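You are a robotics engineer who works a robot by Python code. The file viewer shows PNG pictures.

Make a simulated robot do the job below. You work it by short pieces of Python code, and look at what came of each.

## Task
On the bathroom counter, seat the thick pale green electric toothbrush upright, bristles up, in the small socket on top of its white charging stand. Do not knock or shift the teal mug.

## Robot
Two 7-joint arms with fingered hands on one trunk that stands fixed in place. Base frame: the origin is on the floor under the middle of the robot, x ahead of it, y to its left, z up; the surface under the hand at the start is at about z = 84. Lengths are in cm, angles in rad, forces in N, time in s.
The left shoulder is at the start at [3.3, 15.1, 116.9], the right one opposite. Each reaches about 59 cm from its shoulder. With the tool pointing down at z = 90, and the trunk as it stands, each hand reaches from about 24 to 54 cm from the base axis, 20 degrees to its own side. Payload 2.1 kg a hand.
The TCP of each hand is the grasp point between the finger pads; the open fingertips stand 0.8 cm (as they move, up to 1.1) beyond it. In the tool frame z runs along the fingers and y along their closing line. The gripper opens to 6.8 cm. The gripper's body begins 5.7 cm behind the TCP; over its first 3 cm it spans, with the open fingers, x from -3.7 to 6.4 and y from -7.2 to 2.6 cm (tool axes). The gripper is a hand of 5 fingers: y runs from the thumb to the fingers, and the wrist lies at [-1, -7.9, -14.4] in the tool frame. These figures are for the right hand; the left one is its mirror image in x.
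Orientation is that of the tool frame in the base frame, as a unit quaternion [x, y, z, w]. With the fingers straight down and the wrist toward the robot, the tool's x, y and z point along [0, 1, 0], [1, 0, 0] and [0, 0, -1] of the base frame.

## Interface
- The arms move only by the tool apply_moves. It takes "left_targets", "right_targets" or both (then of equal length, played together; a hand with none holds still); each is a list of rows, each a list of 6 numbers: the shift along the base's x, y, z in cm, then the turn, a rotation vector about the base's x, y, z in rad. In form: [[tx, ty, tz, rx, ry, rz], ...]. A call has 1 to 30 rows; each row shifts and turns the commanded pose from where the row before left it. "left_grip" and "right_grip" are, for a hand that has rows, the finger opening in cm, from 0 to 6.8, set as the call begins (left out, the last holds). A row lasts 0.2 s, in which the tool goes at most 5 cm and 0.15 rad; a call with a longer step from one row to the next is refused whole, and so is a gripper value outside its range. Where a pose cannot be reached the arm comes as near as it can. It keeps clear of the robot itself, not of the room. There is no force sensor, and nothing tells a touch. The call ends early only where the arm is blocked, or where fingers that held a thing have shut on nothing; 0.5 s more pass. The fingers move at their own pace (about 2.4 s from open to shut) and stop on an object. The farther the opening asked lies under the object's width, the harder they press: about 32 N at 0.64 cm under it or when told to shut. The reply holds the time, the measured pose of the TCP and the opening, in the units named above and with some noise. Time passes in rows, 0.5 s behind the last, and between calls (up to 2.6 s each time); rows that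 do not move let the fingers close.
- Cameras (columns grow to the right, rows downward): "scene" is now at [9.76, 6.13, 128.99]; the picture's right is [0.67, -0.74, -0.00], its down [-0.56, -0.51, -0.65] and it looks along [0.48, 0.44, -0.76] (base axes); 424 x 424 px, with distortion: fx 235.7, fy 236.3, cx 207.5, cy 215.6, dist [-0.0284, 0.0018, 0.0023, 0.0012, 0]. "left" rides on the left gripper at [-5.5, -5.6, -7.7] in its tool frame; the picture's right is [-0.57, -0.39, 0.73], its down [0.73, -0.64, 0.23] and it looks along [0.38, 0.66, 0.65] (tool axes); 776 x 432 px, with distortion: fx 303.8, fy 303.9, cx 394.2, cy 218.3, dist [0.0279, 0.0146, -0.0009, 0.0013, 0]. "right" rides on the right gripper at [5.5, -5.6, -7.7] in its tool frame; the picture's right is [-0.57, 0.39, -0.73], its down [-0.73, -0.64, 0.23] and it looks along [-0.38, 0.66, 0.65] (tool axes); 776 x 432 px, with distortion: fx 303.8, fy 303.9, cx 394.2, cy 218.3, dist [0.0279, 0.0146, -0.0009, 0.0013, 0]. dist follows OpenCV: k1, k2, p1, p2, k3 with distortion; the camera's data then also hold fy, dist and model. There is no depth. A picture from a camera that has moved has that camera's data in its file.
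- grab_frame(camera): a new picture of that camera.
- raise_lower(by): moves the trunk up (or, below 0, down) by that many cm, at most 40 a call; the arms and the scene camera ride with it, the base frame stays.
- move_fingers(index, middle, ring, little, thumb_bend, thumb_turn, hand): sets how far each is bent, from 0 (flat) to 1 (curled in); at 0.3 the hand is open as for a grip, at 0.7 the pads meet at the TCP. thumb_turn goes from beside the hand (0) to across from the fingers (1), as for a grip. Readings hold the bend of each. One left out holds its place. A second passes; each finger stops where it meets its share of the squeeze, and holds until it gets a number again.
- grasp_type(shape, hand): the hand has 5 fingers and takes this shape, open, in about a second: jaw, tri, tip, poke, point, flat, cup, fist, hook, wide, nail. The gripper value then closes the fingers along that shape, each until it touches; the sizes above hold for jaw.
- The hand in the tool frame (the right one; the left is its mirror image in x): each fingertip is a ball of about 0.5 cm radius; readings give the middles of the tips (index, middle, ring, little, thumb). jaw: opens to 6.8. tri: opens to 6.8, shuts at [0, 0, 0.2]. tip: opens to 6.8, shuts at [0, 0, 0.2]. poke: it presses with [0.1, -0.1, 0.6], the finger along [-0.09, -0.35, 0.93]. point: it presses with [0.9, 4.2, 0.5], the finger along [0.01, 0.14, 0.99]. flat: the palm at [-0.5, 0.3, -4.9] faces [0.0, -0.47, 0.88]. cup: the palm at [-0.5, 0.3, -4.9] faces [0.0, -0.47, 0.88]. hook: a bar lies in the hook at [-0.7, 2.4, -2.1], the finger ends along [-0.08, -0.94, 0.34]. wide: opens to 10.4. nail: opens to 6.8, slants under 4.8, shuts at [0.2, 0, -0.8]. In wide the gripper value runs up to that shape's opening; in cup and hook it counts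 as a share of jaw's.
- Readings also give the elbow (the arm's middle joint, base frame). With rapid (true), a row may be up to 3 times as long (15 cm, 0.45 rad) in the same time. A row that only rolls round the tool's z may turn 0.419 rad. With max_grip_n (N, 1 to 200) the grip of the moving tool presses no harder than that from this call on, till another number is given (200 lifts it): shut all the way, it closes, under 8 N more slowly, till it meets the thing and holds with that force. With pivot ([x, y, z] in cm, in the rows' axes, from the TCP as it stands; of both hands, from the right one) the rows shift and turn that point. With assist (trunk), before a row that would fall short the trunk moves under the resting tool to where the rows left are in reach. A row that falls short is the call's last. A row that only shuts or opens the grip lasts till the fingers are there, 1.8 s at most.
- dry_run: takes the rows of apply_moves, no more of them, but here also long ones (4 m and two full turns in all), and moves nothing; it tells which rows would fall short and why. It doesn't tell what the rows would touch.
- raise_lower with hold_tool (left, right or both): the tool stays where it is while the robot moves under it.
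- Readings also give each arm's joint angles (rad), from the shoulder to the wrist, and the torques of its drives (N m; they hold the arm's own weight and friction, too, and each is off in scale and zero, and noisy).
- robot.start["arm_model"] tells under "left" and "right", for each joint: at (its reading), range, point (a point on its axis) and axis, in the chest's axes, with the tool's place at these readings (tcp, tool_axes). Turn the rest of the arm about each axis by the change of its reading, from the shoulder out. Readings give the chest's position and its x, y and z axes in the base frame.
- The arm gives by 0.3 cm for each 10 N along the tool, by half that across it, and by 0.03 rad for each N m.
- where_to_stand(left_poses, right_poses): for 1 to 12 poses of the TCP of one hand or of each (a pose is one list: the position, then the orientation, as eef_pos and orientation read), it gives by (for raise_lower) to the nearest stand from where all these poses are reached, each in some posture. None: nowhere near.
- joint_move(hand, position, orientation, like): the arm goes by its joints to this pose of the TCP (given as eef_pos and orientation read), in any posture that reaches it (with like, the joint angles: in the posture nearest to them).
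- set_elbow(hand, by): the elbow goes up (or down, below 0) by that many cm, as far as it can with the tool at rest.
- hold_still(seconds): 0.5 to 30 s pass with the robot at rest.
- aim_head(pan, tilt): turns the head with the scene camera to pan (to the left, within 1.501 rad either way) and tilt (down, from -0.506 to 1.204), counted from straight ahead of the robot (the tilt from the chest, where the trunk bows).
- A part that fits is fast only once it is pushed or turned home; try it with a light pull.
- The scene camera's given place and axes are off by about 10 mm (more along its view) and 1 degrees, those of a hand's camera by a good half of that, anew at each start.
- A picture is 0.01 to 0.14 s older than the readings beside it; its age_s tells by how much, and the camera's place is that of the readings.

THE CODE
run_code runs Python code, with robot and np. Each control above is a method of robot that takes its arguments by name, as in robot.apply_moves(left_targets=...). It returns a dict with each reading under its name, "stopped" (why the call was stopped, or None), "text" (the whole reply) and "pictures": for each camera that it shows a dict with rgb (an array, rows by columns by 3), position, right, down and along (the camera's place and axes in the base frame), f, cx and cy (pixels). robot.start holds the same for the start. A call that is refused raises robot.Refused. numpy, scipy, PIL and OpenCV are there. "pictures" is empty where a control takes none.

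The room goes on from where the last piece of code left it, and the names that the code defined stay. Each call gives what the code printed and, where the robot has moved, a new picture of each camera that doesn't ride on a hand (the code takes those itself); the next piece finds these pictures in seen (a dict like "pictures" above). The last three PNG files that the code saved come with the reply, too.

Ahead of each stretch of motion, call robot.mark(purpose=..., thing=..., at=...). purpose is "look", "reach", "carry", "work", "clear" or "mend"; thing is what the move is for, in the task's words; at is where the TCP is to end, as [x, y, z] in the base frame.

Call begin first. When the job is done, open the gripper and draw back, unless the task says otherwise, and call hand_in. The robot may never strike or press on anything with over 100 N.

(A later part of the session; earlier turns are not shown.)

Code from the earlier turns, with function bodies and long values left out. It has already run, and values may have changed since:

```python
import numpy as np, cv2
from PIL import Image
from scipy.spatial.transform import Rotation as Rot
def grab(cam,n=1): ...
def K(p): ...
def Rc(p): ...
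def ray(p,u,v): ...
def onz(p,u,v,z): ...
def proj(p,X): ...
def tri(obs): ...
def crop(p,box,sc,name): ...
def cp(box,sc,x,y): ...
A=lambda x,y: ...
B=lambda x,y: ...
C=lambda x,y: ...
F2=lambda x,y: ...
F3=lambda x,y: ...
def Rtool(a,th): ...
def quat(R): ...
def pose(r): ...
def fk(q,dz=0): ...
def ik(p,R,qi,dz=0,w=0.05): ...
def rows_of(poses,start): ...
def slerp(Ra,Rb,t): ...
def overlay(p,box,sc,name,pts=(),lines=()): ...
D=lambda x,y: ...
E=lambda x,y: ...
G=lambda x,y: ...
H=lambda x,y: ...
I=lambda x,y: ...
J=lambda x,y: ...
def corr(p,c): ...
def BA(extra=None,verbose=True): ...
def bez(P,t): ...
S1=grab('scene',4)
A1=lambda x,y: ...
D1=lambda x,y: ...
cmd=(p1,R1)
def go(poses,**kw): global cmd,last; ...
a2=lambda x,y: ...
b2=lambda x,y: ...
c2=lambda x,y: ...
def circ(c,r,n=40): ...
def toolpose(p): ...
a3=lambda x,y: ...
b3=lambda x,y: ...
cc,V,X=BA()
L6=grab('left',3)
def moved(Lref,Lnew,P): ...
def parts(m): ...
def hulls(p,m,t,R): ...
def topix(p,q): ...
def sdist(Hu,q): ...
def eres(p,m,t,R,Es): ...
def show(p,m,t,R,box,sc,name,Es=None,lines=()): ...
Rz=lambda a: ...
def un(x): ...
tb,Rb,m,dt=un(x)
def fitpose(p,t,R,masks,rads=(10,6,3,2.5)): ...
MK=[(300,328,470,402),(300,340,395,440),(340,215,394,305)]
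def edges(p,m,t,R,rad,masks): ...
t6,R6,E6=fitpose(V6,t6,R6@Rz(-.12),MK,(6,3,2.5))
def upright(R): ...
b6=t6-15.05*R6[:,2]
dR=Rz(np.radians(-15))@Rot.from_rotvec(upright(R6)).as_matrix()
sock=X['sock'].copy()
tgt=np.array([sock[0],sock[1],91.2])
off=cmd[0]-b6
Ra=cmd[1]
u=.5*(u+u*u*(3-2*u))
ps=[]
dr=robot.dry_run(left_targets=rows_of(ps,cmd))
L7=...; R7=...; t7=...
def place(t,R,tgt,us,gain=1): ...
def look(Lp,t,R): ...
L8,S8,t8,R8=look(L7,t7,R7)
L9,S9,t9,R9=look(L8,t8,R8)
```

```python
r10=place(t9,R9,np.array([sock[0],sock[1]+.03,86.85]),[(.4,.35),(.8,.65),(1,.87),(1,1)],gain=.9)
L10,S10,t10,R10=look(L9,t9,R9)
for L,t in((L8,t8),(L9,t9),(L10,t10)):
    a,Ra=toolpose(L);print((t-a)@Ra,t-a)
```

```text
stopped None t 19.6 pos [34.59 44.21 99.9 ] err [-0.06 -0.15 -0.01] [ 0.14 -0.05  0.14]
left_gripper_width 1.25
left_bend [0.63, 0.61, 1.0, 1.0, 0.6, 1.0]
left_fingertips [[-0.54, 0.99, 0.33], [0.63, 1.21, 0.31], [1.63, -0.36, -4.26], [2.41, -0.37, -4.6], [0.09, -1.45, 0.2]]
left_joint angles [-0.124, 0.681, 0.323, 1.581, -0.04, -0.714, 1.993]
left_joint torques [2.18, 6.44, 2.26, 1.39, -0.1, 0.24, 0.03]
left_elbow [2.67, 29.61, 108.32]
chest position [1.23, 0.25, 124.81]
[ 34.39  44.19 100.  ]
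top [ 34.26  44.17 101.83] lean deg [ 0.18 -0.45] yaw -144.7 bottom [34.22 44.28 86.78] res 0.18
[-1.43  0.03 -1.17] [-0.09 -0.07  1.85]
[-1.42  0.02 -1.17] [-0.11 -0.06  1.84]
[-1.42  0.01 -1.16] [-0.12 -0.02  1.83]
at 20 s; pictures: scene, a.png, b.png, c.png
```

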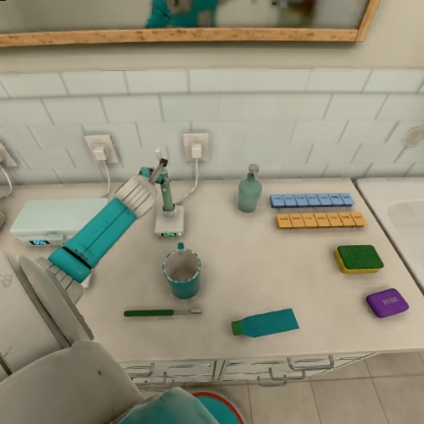

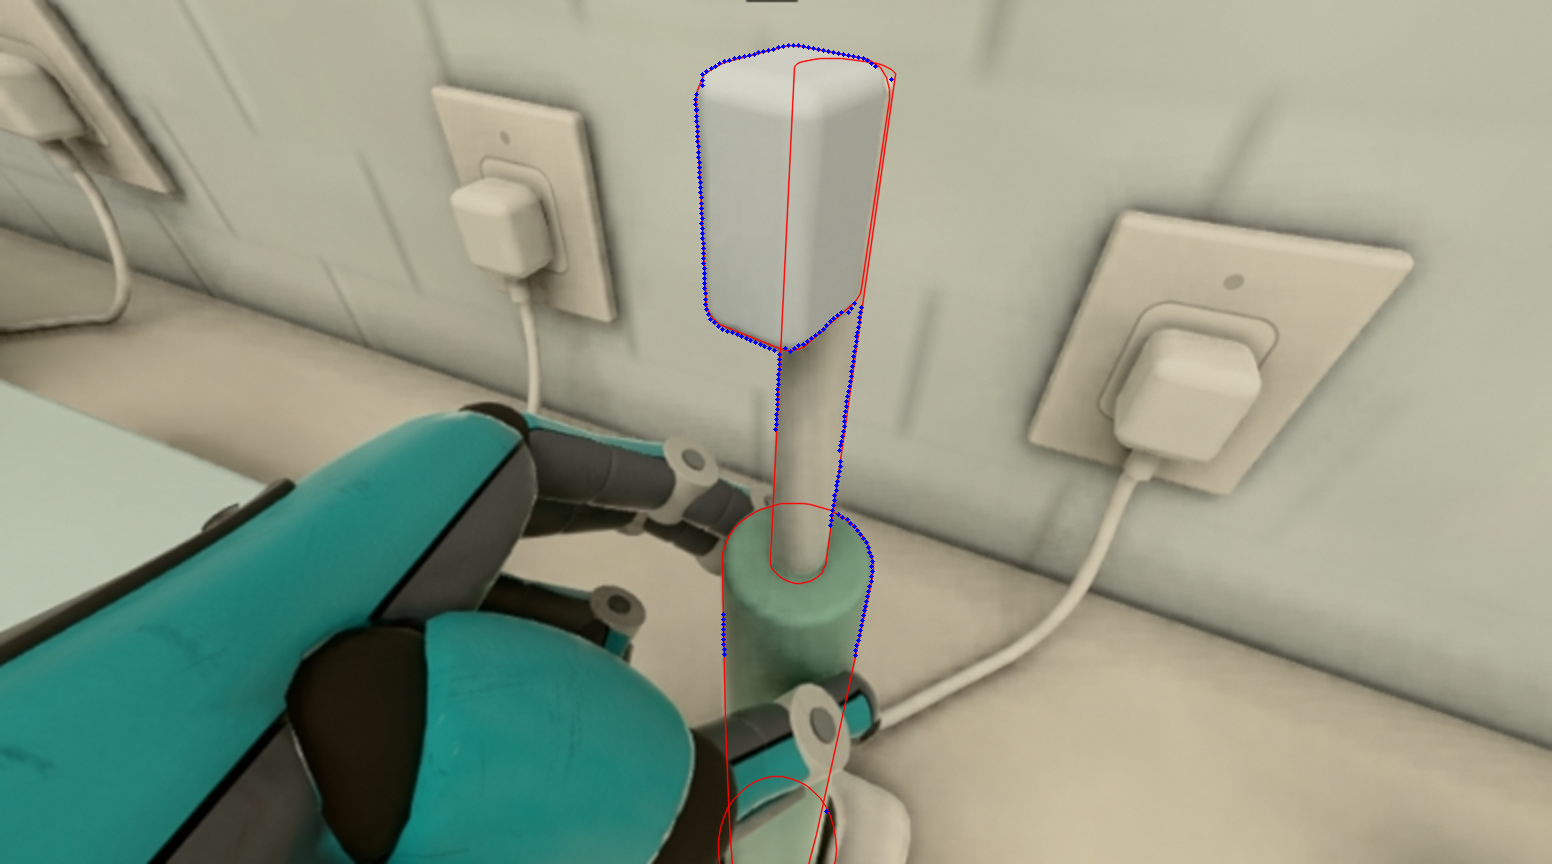

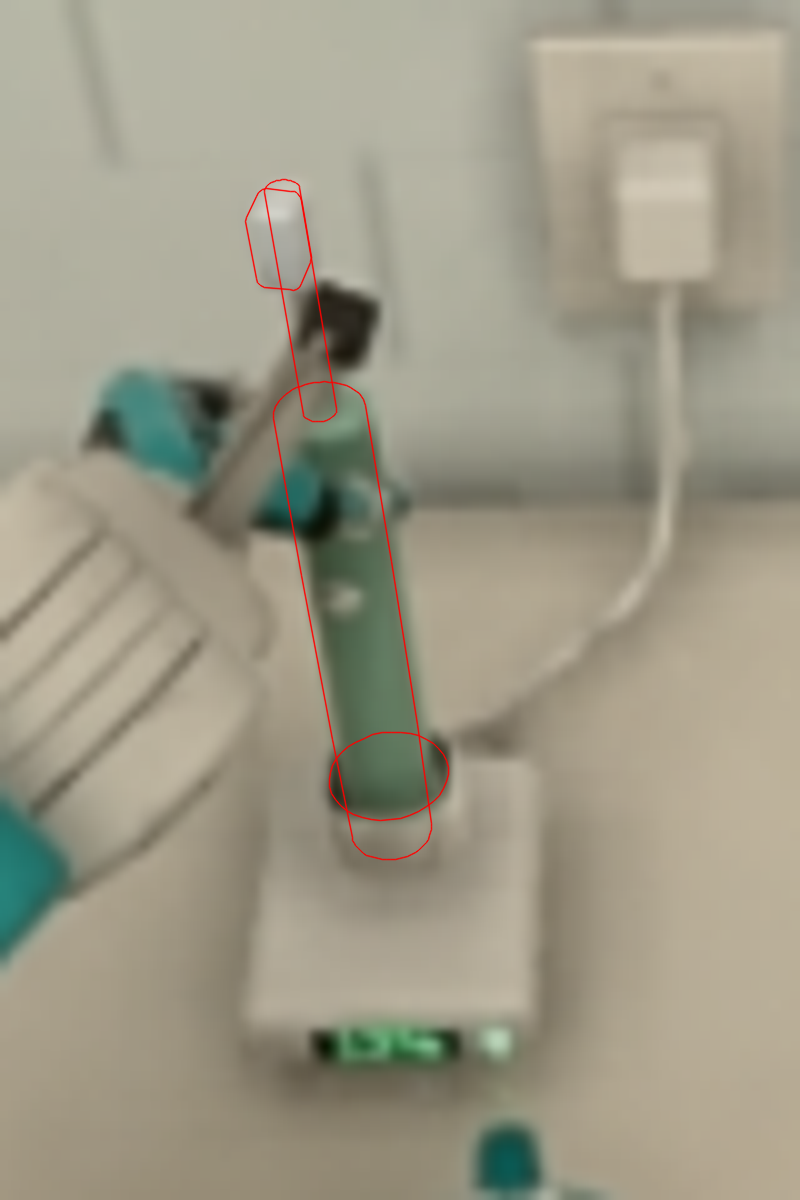

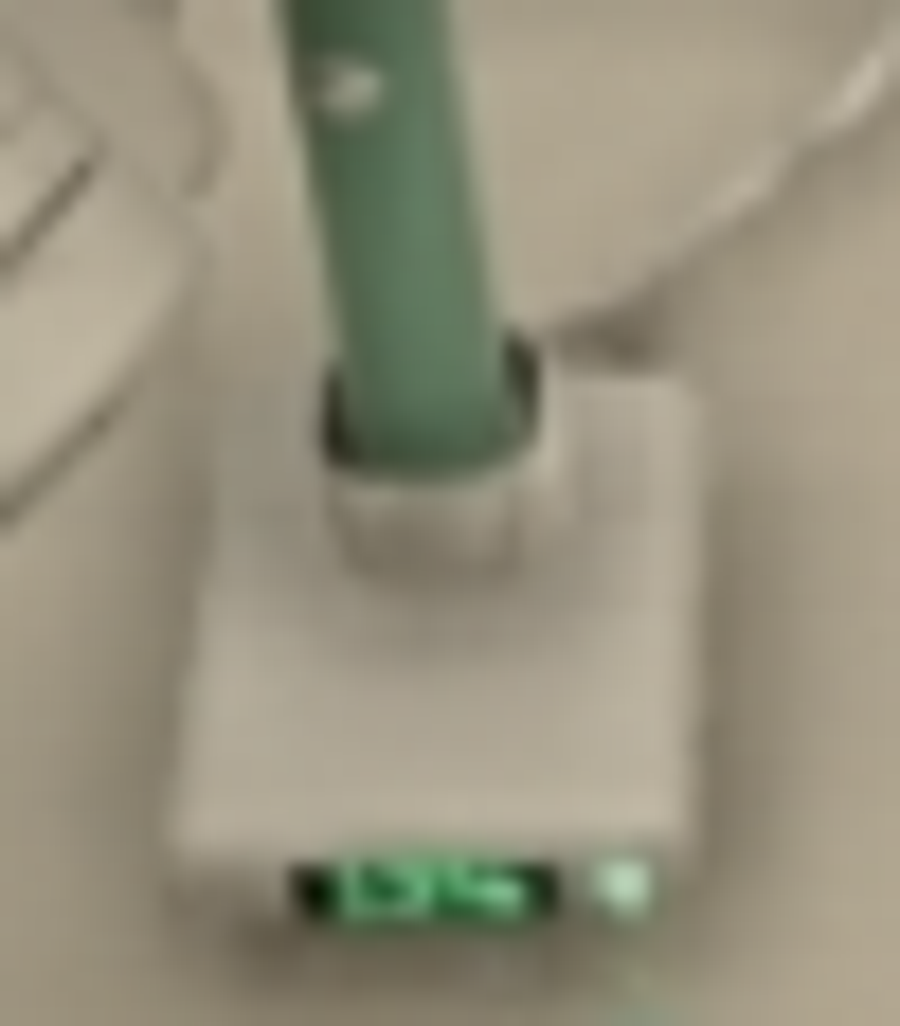

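```python
pa,Ra=cmd
r11=go([(pa+[0,0,-.22],Ra),(pa+[0,0,-.4],Ra)])
L11,S11,t11,R11=look(L10,t10,R10)
for L,t in((L10,t10),(L11,t11)):
    a,Ra=toolpose(L);print((t-a)@Ra,t-a)
```

```text
stopped None t 20.4 pos [34.55 44.27 99.68] err [-0.1  -0.09  0.17] [ 0.24 -0.21  0.19]
left_gripper_width 1.28
left_bend [0.64, 0.62, 1.0, 1.0, 0.6, 1.0]
left_fingertips [[-0.56, 1.05, 0.13], [0.63, 1.21, 0.31], [1.63, -0.36, -4.26], [2.41, -0.37, -4.6], [0.03, -1.49, 0.17]]
left_joint angles [-0.115, 0.674, 0.318, 1.564, -0.049, -0.7, 1.995]
left_joint torques [1.92, 4.56, 1.35, 0.73, -0.02, 0.05, -0.01]
left_elbow [2.4, 29.21, 108.45]
chest position [1.2, 0.14, 124.97]
[34.53 44.08 99.61]
top [ 34.4   44.07 101.5 ] lean deg [-0.29  0.49] yaw -143.2 bottom [34.48 43.94 86.45] res 0.2
[-1.42  0.01 -1.16] [-0.12 -0.02  1.83]
[-1.47  0.03 -1.19] [-0.12 -0.01  1.89]
at 20 s; pictures: scene, a.png, b.png, c.png
```

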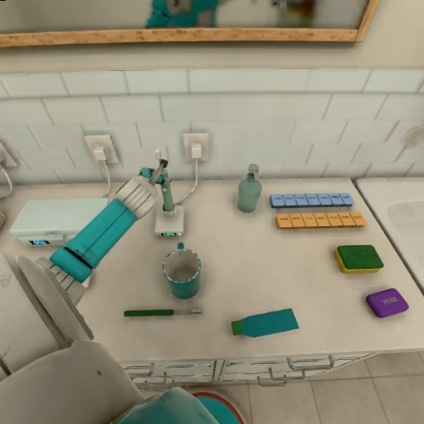

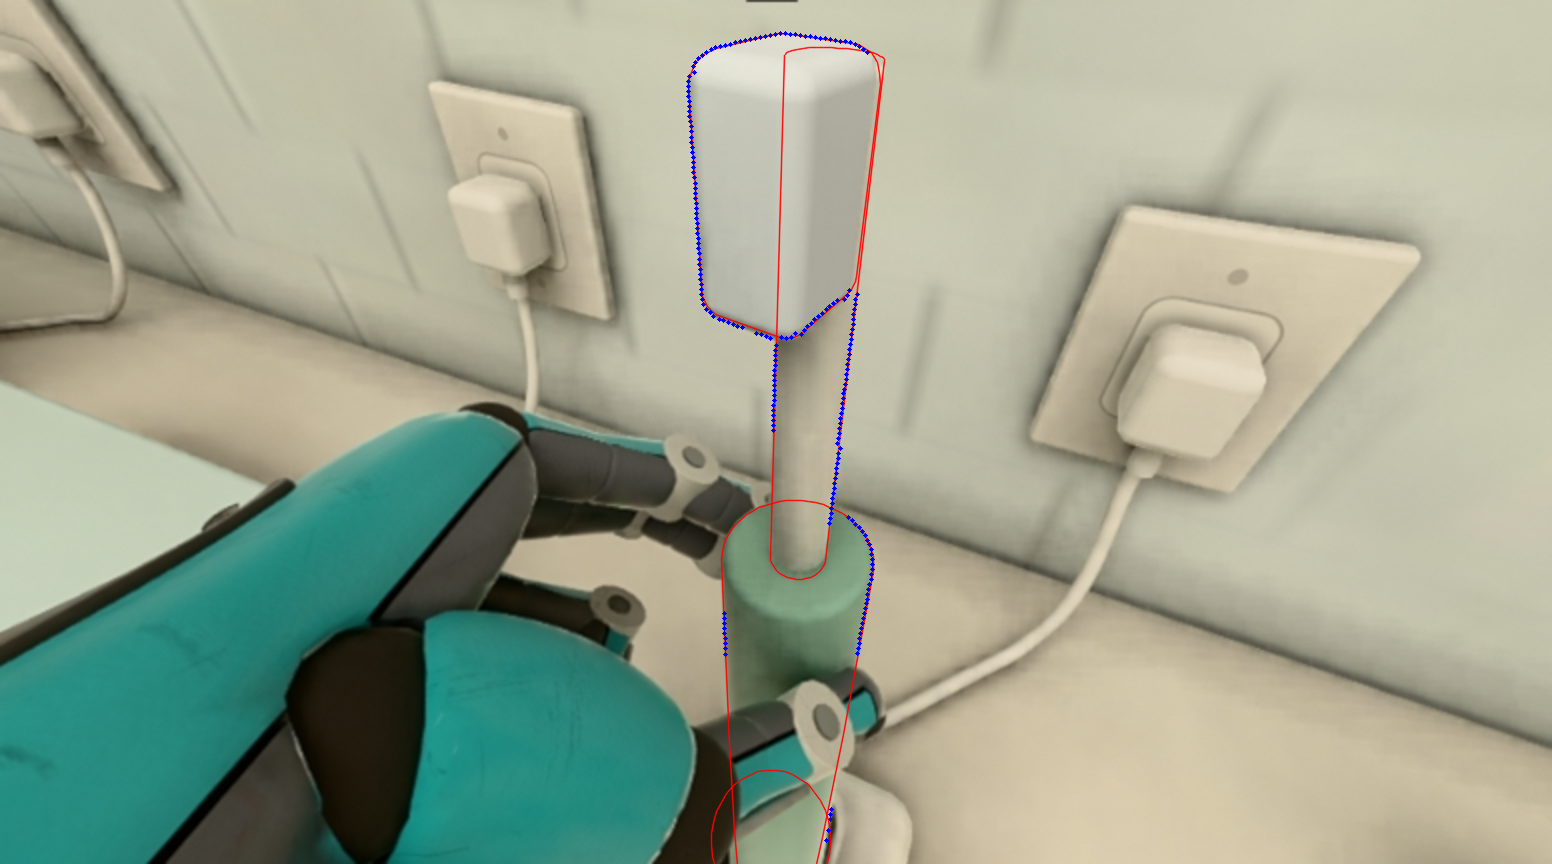

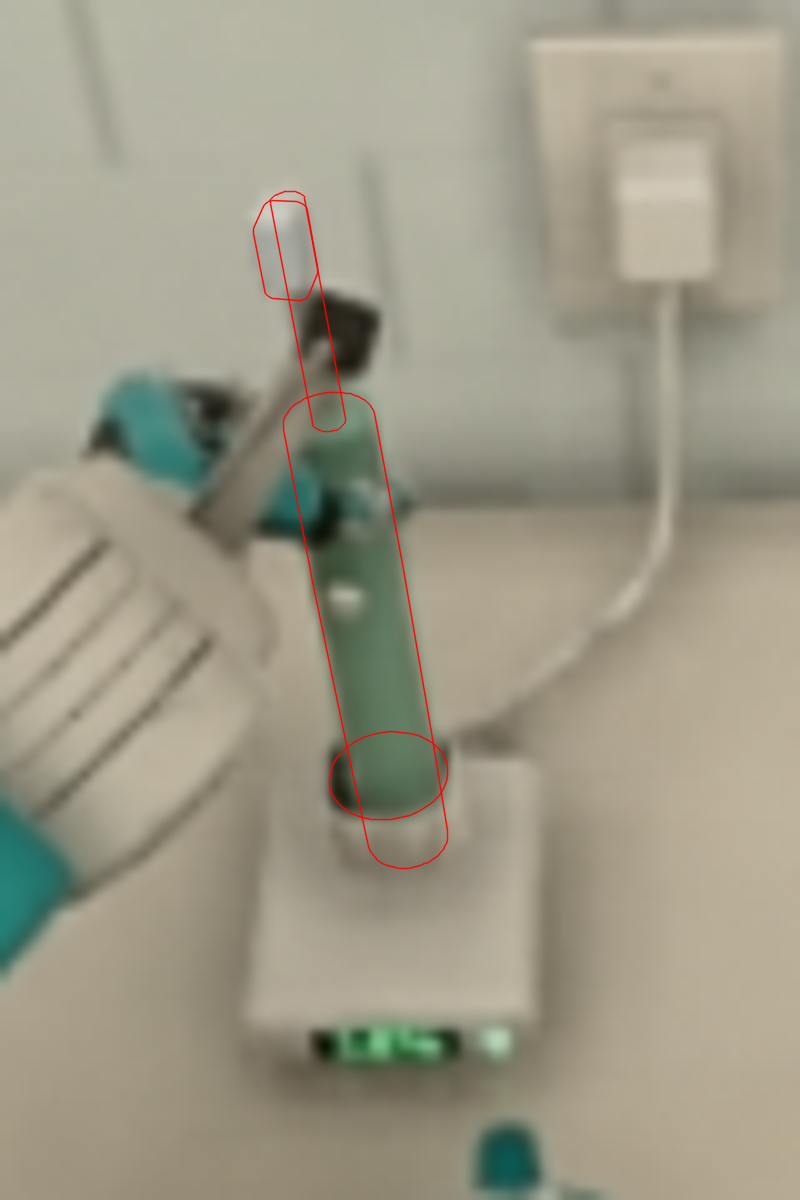

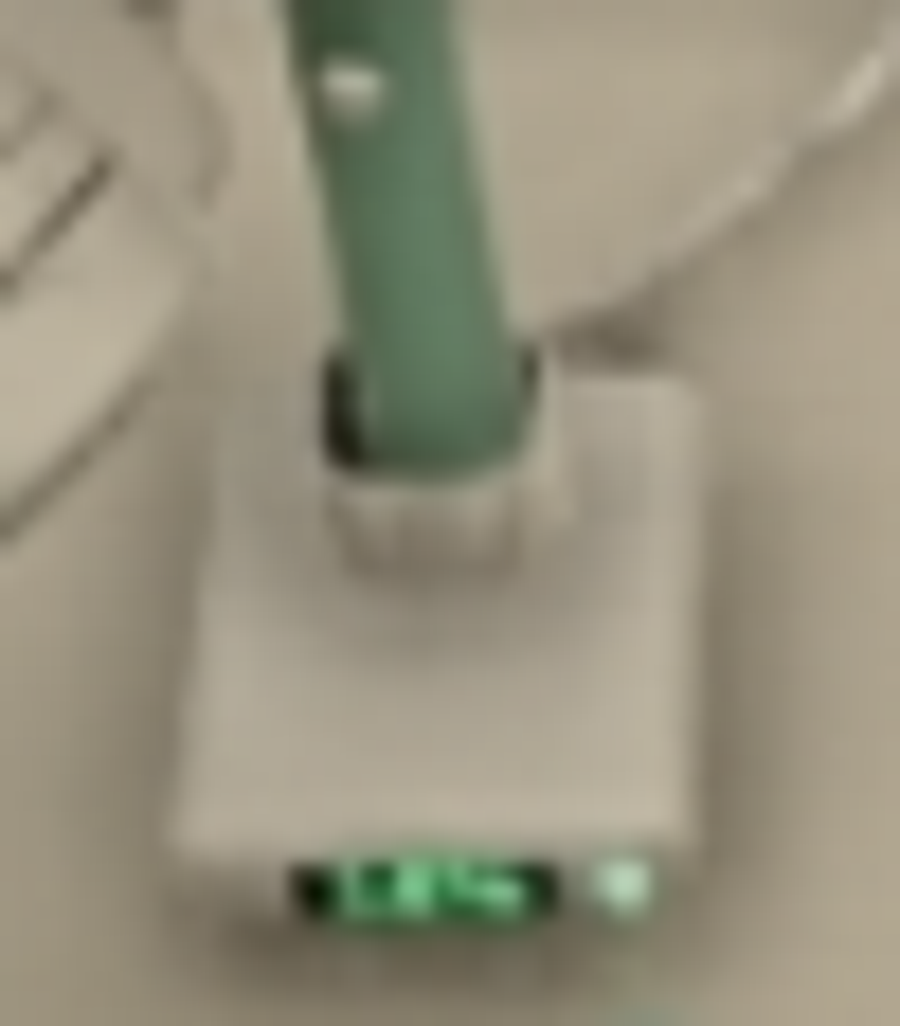

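```python
pa,Ra=cmd; end=pa+[-10,0,5]
robot.mark(purpose='clear',thing='pale green electric toothbrush',at=end.tolist())
r12=go([cmd],left_grip=5.5)
L12,S12,t12,R12=look(L11,t11,R11)
```

```text
stopped None t 21.6 pos [34.45 44.17 99.62] err [-0.2  -0.19  0.11] [ 0.14 -0.05  0.14]
left_gripper_width 5.5
left_bend [0.38, 0.38, 0.97, 0.98, 0.38, 0.98]
left_fingertips [[-0.47, 3.18, 0.23], [0.6, 3.2, 0.29], [1.64, -0.38, -3.83], [2.41, -0.48, -4.23], [-0.09, -3.34, 0.22]]
left_joint angles [-0.115, 0.672, 0.318, 1.562, -0.051, -0.698, 1.995]
left_joint torques [2.56, 5.55, 1.72, 0.95, -0.05, 0.15, 0.01]
left_elbow [2.69, 29.48, 108.18]
chest position [1.21, 0.17, 124.97]
[34.5  44.06 99.59]
top [ 34.42  43.88 101.62] lean deg [-0.46 -0.74] yaw -141.8 bottom [34.54 44.07 86.57] res 0.21
at 22 s; pictures: scene, a.png, b.png, c.png
```

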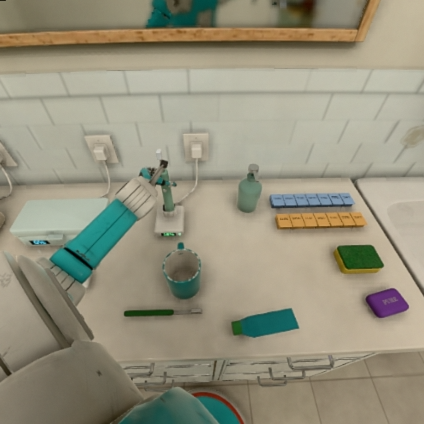

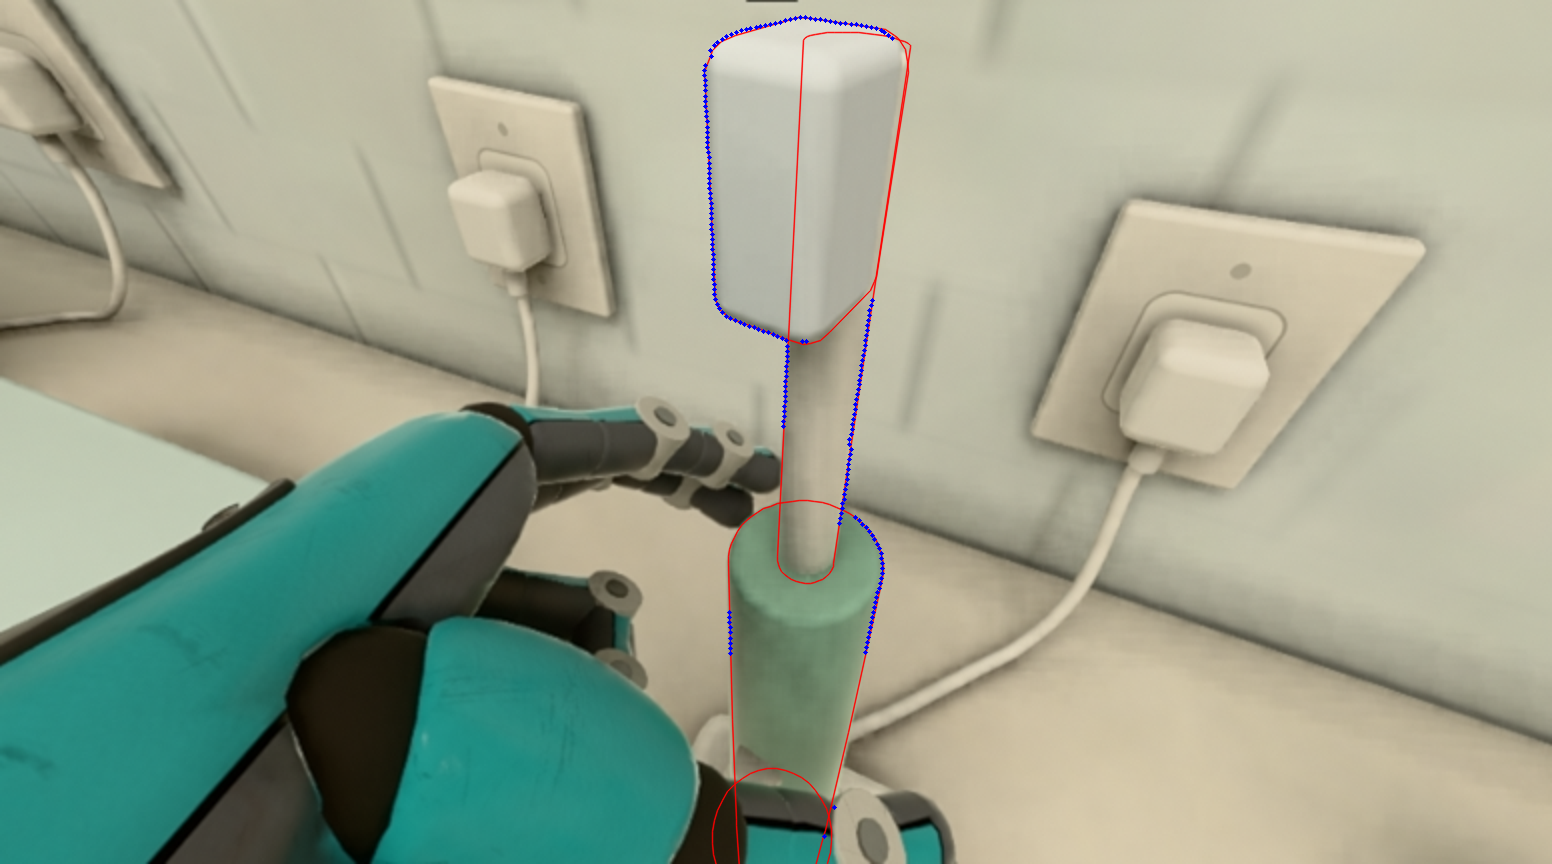

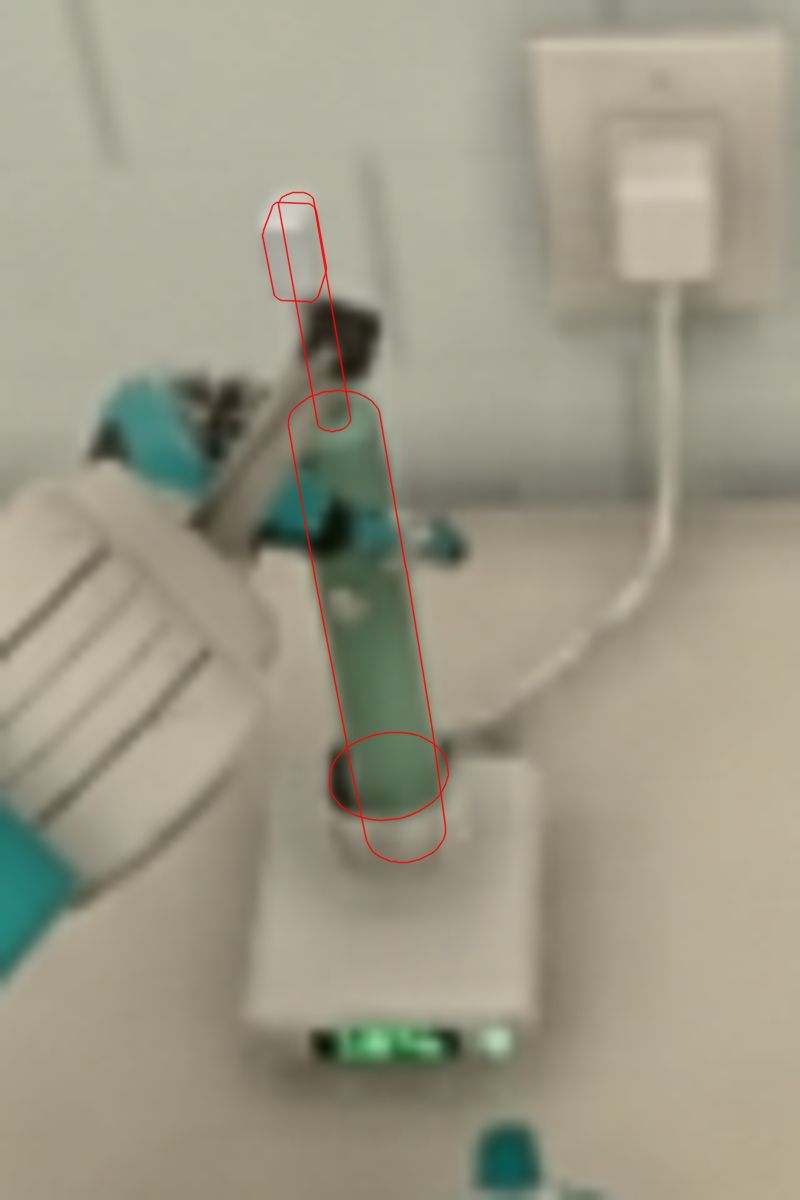

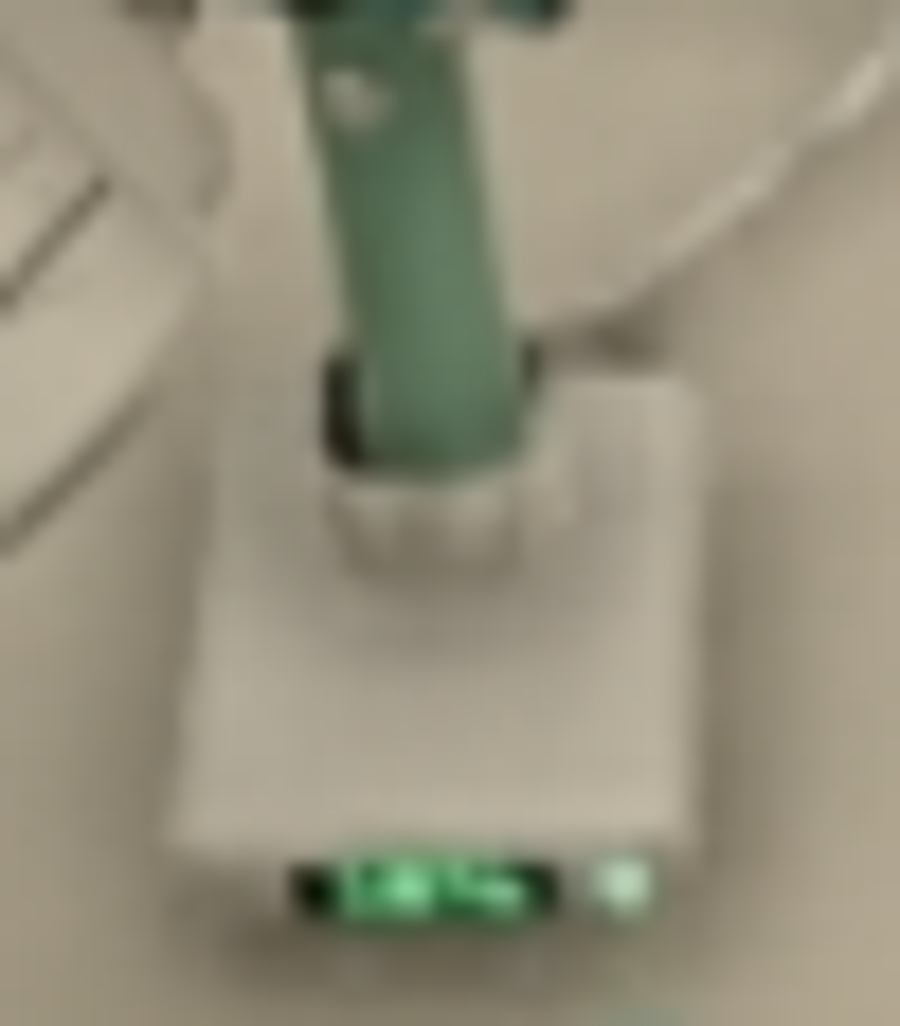

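```python
end=pa+[-11,2.5,7]
robot.mark(purpose='clear',thing='pale green electric toothbrush',at=end.tolist())
ps=[(bez([pa,pa+[-6,-.3,2.5],end],t),Ra) for t in (.08,.22,.42,.64,.85,1)]
dr=robot.dry_run(left_targets=rows_of(ps,cmd));print(dr['text'][:200])
if 'every row' in dr['text']:
    r13=go(ps,left_grip=6.8)
    L13=grab('left',3);S13=grab('scene',4);V13=corr(L13,cc['left'])
    t13,R13,E13=fitpose(V13,t12,R12,[(300,380,490,440)],(6,3,2.5))
    crop(L13,(0,0,776,432),2,'a.png')
    both=np.hstack([S1['rgb'][135:325,120:270],S13['rgb'][135:325,120:270]]);Image.fromarray(both).resize((1500,950),Image.BICUBIC).save('b.png')
```

```text
every row is in reach
left fingertips at the last pose, as now bent (base frame): [[24.1, 49.9, 106.9], [23.5, 49.9, 106.1], [19.5, 46.3, 107.5], [18.7, 46.2, 107.1], [23.7, 43.4, 106.4]]
stopped None t 23.3 pos [ 23.53  46.85 106.55] err [-0.12 -0.01  0.04] [ 0.19 -0.05  0.03]
left_gripper_width 6.22
left_bend [0.3, 0.31, 0.95, 0.96, 0.35, 0.98]
left_fingertips [[-0.61, 3.85, 0.22], [0.5, 3.76, 0.33], [1.6, -0.54, -3.67], [2.47, -0.66, -4.17], [0.07, -3.93, 0.06]]
left_joint angles [-0.812, 0.698, 0.904, 1.997, 0.365, -0.714, 1.902]
left_joint torques [-0.19, 4.21, 2.1, 0.52, -0.11, 0.06, 0.07]
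left_elbow [-7.8, 30.48, 113.42]
chest position [1.07, 0.27, 124.93]
top [ 34.37  43.99 101.63] lean deg [ 0.32 -0.  ] yaw -144.8 bottom [34.28 43.99 86.58] res 0.32
at 23 s; pictures: scene, a.png, b.png
```

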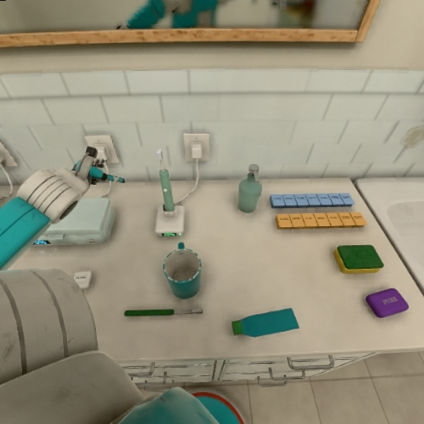

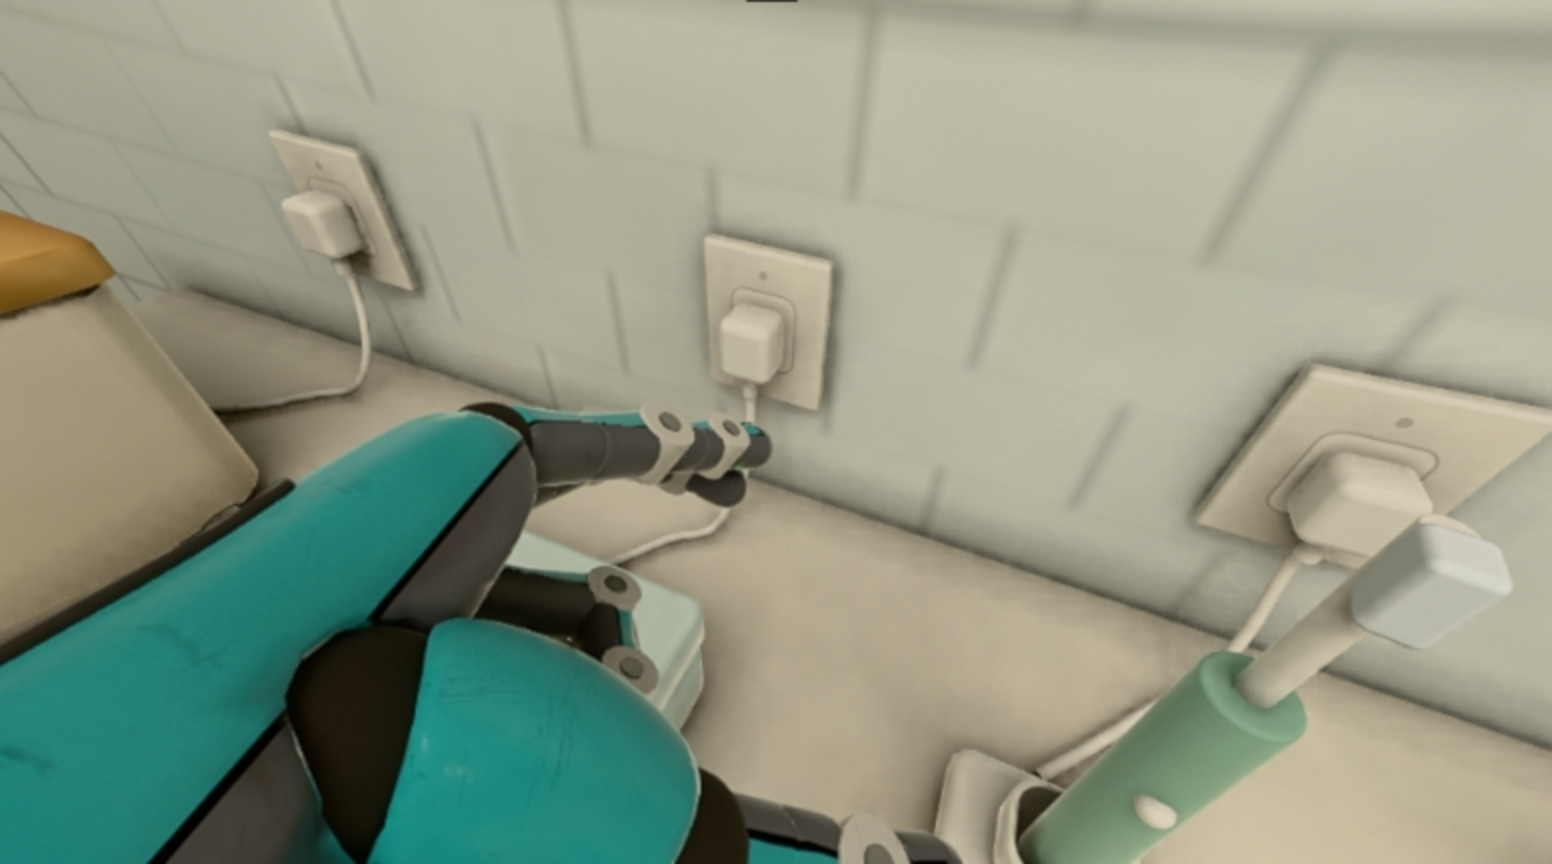

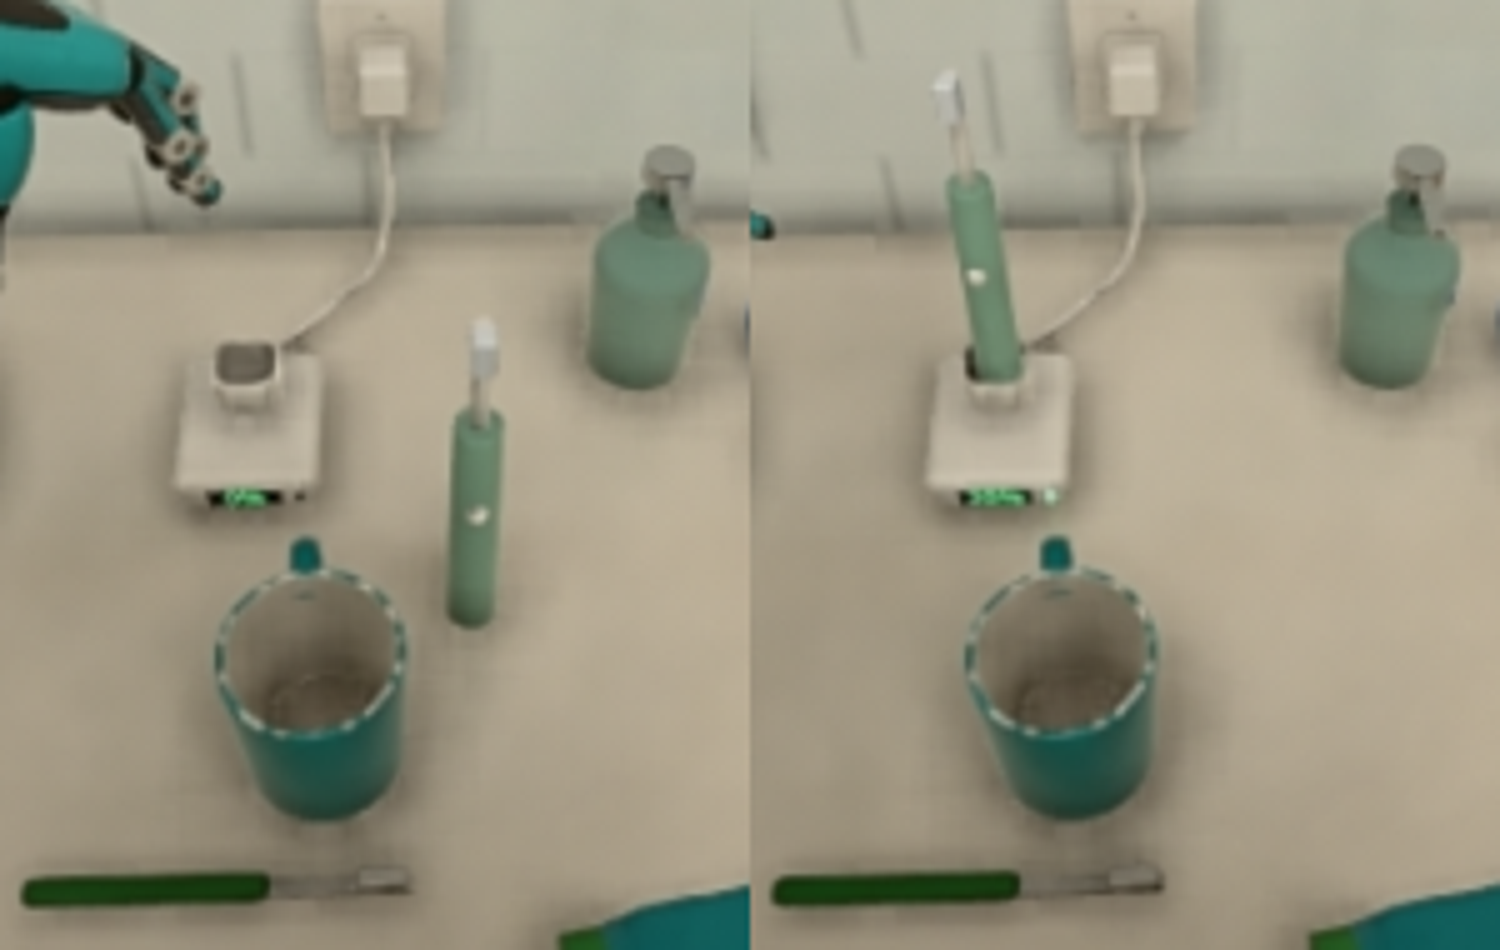

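Request:
hand_in()

```text
Handed in.
```

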